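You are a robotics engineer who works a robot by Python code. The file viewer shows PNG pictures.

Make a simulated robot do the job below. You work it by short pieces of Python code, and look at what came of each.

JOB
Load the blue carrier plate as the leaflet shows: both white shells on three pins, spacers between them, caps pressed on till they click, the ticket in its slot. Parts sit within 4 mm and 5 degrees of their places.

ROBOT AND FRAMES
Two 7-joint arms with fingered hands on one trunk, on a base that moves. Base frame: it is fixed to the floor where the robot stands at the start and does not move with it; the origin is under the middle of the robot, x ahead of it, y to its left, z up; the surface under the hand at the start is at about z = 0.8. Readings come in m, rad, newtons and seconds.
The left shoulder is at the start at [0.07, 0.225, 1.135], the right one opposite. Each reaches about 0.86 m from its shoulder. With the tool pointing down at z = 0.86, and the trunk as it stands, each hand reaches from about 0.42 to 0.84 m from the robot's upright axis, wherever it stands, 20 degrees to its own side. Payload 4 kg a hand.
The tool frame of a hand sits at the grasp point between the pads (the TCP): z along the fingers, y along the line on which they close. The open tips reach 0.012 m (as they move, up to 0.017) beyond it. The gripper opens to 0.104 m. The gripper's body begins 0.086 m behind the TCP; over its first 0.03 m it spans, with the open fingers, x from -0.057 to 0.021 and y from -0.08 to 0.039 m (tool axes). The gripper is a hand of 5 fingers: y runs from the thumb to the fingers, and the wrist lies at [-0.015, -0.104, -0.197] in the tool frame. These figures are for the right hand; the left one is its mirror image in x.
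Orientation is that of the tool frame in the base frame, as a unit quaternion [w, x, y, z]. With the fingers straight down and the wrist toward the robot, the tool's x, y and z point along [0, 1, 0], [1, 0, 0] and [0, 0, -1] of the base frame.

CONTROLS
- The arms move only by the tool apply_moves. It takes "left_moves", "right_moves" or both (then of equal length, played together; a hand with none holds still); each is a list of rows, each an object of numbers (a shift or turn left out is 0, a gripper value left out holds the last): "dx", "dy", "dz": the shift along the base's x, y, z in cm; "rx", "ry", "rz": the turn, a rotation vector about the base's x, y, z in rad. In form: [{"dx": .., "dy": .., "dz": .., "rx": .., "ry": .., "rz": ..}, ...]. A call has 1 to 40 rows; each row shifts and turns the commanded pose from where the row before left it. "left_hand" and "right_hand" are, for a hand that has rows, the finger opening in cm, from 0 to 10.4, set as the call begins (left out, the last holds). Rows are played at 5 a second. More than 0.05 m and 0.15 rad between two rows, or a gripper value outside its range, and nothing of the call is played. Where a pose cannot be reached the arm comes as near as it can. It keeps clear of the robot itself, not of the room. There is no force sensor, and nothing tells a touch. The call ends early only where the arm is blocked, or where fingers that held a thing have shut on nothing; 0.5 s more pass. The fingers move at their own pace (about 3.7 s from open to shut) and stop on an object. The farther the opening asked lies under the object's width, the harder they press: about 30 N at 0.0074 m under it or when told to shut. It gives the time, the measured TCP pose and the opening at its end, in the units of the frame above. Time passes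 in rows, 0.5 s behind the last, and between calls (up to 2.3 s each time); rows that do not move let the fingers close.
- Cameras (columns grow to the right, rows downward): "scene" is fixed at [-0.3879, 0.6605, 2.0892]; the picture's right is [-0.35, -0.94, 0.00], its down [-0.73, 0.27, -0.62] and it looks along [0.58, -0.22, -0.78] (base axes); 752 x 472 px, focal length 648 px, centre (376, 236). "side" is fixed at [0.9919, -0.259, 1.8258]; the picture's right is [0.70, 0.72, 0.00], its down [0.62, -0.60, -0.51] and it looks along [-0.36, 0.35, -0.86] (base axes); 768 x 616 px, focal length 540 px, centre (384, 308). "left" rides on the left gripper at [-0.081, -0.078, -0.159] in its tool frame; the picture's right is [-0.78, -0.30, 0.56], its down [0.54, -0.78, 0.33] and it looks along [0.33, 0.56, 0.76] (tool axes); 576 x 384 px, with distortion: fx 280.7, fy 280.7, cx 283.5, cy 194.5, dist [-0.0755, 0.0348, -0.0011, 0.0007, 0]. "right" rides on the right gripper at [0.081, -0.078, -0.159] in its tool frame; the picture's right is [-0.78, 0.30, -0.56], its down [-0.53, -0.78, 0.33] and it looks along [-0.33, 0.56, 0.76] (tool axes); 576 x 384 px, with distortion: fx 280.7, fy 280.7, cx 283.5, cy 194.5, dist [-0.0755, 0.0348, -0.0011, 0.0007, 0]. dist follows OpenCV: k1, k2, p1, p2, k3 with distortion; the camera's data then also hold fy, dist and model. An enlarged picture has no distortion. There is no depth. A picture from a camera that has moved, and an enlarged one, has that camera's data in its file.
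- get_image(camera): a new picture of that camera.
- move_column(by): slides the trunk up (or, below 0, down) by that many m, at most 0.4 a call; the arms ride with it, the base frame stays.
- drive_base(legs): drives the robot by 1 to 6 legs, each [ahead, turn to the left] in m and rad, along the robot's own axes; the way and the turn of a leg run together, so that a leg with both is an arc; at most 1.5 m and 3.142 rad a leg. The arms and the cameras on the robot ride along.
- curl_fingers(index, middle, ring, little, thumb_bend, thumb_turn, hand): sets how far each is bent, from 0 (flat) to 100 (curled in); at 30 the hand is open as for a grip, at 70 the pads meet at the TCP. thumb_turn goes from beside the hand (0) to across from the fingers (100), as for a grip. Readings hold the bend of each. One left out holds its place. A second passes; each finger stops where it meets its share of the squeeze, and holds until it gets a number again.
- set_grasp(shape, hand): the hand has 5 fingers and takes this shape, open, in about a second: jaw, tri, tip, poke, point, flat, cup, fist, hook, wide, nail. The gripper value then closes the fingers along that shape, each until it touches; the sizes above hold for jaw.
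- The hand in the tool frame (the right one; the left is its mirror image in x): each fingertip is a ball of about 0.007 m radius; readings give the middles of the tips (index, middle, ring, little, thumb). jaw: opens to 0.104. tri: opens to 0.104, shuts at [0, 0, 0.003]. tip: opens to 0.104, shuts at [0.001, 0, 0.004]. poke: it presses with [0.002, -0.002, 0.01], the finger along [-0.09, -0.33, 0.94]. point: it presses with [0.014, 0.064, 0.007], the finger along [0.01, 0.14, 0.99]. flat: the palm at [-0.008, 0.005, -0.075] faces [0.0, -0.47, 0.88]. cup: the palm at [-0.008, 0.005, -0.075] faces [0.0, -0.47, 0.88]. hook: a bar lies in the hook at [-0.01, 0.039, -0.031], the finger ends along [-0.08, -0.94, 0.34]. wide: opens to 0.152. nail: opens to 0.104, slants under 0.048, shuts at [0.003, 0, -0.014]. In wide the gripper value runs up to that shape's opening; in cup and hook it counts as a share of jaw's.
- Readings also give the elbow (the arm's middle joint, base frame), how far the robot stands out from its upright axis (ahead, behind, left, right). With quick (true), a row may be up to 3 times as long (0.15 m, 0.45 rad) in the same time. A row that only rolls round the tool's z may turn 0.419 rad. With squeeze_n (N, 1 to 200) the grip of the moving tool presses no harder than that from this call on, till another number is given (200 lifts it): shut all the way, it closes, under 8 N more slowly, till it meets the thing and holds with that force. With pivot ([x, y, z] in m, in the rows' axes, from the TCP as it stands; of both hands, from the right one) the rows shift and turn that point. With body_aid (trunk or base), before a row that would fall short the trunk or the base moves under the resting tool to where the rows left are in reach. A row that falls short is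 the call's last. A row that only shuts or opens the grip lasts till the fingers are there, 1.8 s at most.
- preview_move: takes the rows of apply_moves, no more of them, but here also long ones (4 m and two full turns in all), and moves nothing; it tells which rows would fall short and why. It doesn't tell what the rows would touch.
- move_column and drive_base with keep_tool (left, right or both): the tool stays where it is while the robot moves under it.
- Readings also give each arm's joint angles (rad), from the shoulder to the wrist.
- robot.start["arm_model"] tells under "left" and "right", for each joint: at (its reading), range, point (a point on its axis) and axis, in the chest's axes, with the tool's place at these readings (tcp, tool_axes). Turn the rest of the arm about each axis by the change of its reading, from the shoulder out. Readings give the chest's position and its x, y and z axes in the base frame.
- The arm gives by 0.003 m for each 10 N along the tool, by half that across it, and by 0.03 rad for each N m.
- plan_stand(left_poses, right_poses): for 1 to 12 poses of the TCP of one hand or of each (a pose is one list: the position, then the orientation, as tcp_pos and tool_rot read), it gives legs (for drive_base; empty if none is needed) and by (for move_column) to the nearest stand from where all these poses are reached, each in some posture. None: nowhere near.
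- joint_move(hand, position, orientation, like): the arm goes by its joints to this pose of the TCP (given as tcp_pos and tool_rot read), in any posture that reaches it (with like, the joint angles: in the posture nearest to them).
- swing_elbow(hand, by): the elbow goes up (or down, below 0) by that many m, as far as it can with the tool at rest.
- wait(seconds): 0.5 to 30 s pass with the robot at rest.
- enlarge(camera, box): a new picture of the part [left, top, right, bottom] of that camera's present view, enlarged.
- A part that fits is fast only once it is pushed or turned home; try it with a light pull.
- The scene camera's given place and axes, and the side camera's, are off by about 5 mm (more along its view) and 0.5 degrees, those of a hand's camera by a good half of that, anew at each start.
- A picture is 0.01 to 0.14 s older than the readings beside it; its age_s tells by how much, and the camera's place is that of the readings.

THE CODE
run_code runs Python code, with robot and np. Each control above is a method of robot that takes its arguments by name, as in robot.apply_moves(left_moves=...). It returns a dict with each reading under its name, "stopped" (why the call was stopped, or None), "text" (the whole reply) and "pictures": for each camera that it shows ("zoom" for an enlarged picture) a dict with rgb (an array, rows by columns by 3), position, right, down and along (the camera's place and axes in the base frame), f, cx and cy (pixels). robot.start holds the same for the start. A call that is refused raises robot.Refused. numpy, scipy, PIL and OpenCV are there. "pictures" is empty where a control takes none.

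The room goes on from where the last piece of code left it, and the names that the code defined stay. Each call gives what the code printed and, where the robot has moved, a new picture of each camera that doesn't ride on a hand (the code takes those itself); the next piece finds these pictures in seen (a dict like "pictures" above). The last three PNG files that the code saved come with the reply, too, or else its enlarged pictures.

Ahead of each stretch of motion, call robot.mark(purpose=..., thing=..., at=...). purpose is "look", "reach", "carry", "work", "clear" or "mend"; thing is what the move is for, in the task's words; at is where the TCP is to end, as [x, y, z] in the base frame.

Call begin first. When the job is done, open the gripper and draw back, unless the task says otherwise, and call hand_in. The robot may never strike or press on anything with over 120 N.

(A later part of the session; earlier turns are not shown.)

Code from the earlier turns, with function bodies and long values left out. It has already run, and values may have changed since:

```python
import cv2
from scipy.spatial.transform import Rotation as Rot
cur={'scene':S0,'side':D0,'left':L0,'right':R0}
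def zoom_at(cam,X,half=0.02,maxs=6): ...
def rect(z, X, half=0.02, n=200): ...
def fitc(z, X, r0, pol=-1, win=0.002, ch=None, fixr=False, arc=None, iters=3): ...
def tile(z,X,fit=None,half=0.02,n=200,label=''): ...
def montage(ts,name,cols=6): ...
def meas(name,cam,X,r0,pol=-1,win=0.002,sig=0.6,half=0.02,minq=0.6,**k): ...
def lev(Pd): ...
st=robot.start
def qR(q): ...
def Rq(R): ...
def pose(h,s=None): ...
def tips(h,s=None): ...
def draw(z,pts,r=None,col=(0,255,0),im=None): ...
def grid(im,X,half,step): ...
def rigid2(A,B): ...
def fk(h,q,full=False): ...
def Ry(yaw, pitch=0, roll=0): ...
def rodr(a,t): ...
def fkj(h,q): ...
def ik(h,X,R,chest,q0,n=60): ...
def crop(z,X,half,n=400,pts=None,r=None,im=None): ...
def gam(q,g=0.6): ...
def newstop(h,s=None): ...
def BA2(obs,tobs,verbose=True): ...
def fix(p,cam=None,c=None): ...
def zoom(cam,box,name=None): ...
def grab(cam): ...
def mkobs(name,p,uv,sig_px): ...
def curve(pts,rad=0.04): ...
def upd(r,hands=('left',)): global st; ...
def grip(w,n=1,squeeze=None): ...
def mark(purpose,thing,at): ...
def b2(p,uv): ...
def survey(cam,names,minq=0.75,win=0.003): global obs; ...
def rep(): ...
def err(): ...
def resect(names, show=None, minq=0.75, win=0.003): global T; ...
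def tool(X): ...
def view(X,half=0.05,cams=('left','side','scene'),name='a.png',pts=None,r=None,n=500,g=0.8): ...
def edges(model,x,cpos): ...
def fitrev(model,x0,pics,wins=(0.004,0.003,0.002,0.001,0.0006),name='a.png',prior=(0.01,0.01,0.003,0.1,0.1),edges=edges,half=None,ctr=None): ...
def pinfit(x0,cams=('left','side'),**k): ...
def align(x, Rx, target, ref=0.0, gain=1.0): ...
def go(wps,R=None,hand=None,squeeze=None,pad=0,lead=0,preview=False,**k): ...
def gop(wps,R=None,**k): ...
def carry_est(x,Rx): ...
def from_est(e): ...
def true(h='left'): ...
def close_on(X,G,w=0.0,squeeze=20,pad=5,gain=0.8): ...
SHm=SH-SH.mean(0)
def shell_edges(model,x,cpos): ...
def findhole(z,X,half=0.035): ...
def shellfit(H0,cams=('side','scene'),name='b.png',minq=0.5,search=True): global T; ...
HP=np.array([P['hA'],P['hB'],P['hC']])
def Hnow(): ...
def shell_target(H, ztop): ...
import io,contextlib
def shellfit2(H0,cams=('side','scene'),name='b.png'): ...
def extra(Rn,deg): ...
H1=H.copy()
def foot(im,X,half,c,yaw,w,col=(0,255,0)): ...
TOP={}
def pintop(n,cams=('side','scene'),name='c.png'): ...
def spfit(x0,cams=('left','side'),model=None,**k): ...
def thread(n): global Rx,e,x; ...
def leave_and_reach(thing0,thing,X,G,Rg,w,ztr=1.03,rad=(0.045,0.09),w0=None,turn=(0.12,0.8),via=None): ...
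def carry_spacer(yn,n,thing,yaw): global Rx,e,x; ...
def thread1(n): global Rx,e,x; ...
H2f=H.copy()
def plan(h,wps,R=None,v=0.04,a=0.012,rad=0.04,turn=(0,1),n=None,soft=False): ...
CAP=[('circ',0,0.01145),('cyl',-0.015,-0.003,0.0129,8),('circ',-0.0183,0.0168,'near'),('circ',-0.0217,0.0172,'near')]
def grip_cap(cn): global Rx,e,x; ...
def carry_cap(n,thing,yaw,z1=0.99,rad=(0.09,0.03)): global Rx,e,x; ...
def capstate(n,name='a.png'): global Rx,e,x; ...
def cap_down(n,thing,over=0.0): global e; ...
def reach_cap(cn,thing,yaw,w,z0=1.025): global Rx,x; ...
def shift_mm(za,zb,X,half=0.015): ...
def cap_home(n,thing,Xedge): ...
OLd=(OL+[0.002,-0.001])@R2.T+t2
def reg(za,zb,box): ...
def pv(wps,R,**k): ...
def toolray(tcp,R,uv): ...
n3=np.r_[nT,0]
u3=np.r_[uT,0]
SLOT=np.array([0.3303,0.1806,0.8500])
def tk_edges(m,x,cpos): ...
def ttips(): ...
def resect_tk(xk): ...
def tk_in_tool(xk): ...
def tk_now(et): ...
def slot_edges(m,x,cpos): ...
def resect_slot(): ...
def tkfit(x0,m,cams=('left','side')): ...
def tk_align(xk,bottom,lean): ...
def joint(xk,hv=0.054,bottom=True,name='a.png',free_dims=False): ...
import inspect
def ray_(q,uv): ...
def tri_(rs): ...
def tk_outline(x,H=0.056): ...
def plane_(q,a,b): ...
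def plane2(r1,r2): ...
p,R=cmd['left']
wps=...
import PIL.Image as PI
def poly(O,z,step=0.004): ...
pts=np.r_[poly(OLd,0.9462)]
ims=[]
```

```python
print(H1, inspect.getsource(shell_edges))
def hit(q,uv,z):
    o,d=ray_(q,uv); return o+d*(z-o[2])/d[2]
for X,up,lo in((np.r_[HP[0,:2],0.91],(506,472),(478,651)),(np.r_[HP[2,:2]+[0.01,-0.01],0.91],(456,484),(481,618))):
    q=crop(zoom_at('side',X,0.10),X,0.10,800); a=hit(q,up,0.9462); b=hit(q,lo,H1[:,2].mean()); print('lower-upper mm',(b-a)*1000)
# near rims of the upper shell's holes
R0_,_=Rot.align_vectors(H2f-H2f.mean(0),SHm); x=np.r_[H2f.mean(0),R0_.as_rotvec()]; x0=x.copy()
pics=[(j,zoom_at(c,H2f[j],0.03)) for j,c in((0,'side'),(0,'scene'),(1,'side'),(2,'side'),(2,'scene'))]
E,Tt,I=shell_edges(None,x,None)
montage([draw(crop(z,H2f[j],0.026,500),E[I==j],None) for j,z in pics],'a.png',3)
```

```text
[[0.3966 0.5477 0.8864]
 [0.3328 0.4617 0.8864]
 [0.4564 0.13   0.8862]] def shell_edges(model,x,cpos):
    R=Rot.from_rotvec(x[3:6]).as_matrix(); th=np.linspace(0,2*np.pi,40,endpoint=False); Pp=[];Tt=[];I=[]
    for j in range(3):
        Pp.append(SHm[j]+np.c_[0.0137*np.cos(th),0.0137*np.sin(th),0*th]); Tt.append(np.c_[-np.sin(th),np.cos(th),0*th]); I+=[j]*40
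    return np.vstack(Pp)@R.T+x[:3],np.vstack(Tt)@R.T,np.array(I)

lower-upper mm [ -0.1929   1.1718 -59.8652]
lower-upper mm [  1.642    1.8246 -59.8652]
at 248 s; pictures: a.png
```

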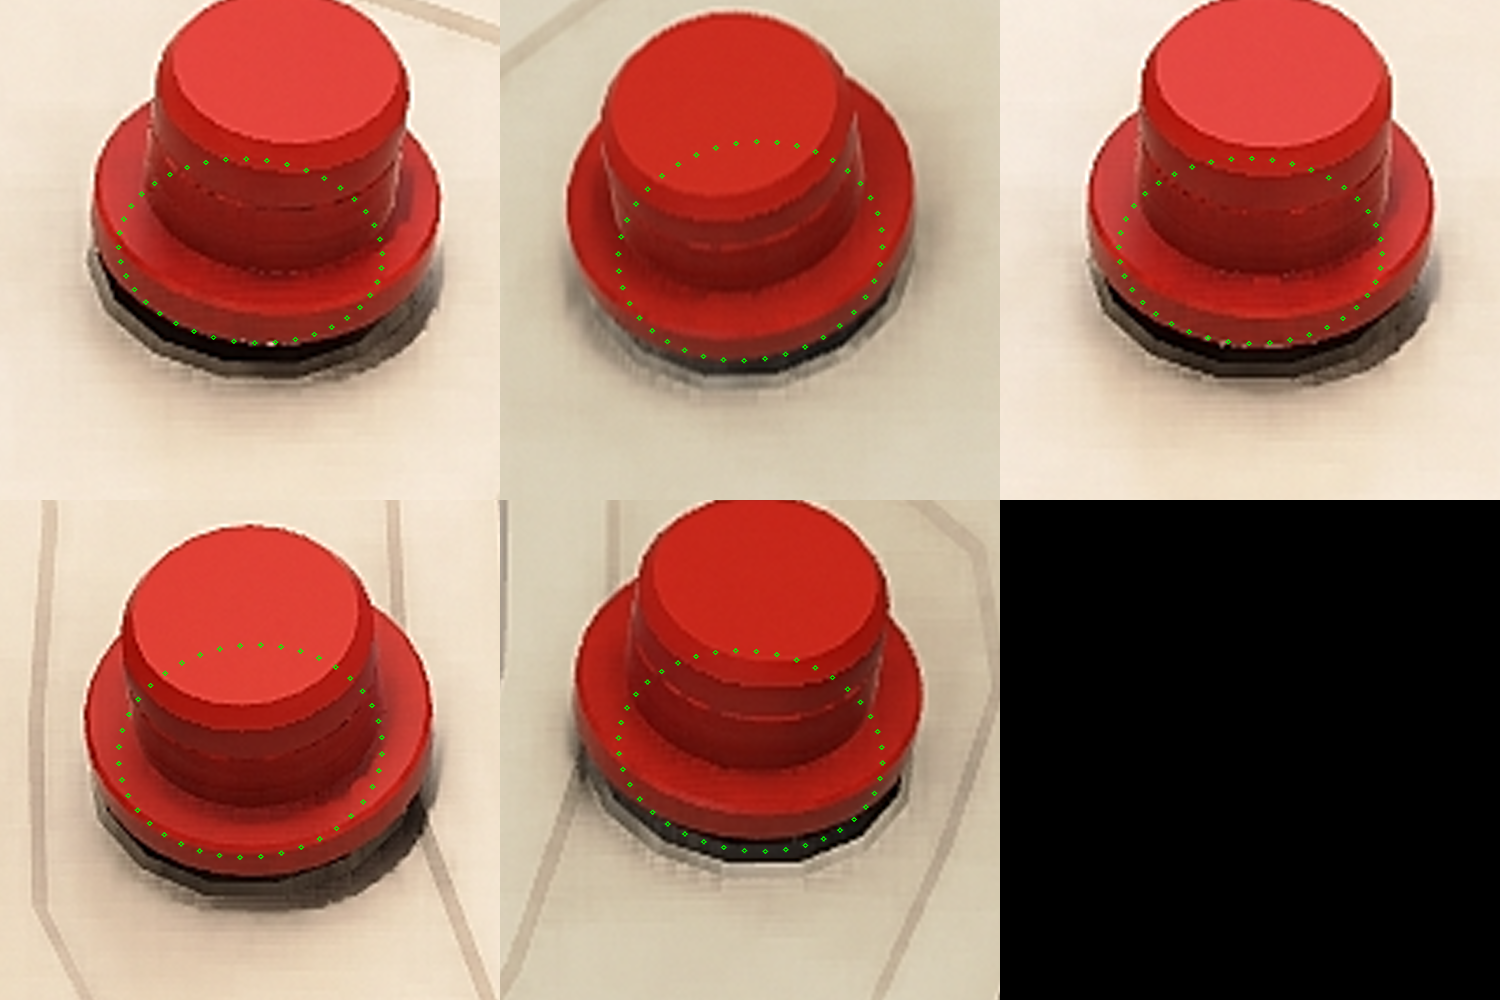

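```python
print(st['left_gripper_width'],st['right_gripper_width'])
nom=np.r_[SLOT+[0,0,0.039],0,0,0]
_=view(SLOT+[0,0,0.02],0.05,cams=('side',),name='a.png',n=800,pts=tk_outline(nom,0.039)[::2])
a=robot.enlarge(camera='scene',box=[85,140,420,350])['pictures']['zoom']['rgb']; b=robot.enlarge(camera='side',box=[215,95,535,352])['pictures']['zoom']['rgb']
PI.fromarray(a).save('b.png'); PI.fromarray(b).save('t.png')
```

```text
0.086 0.1037
at 248 s; pictures: a.png, b.png, t.png
```

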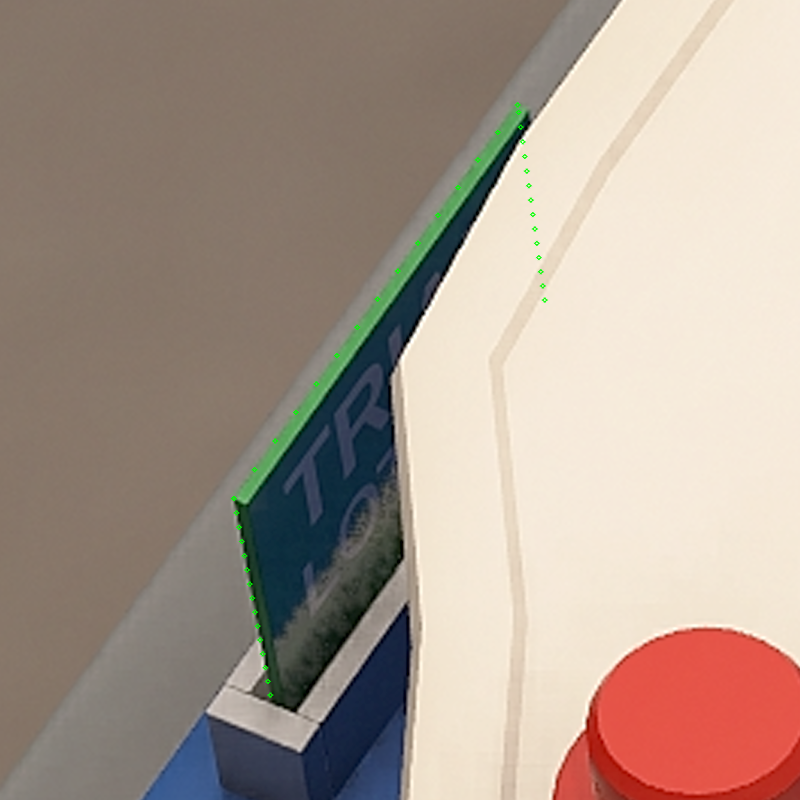

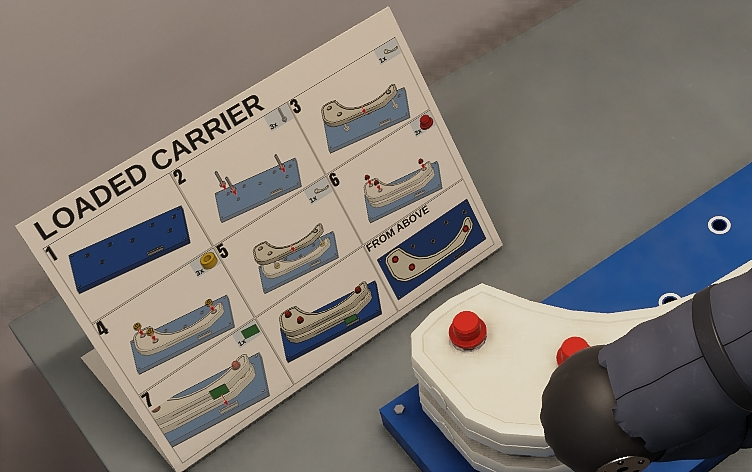

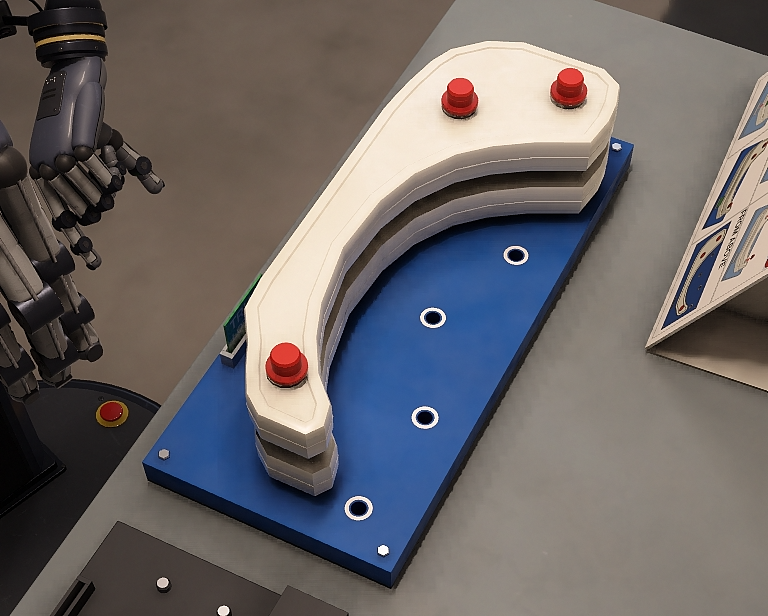

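Request:
hand_in()

```text
Handed in.
```

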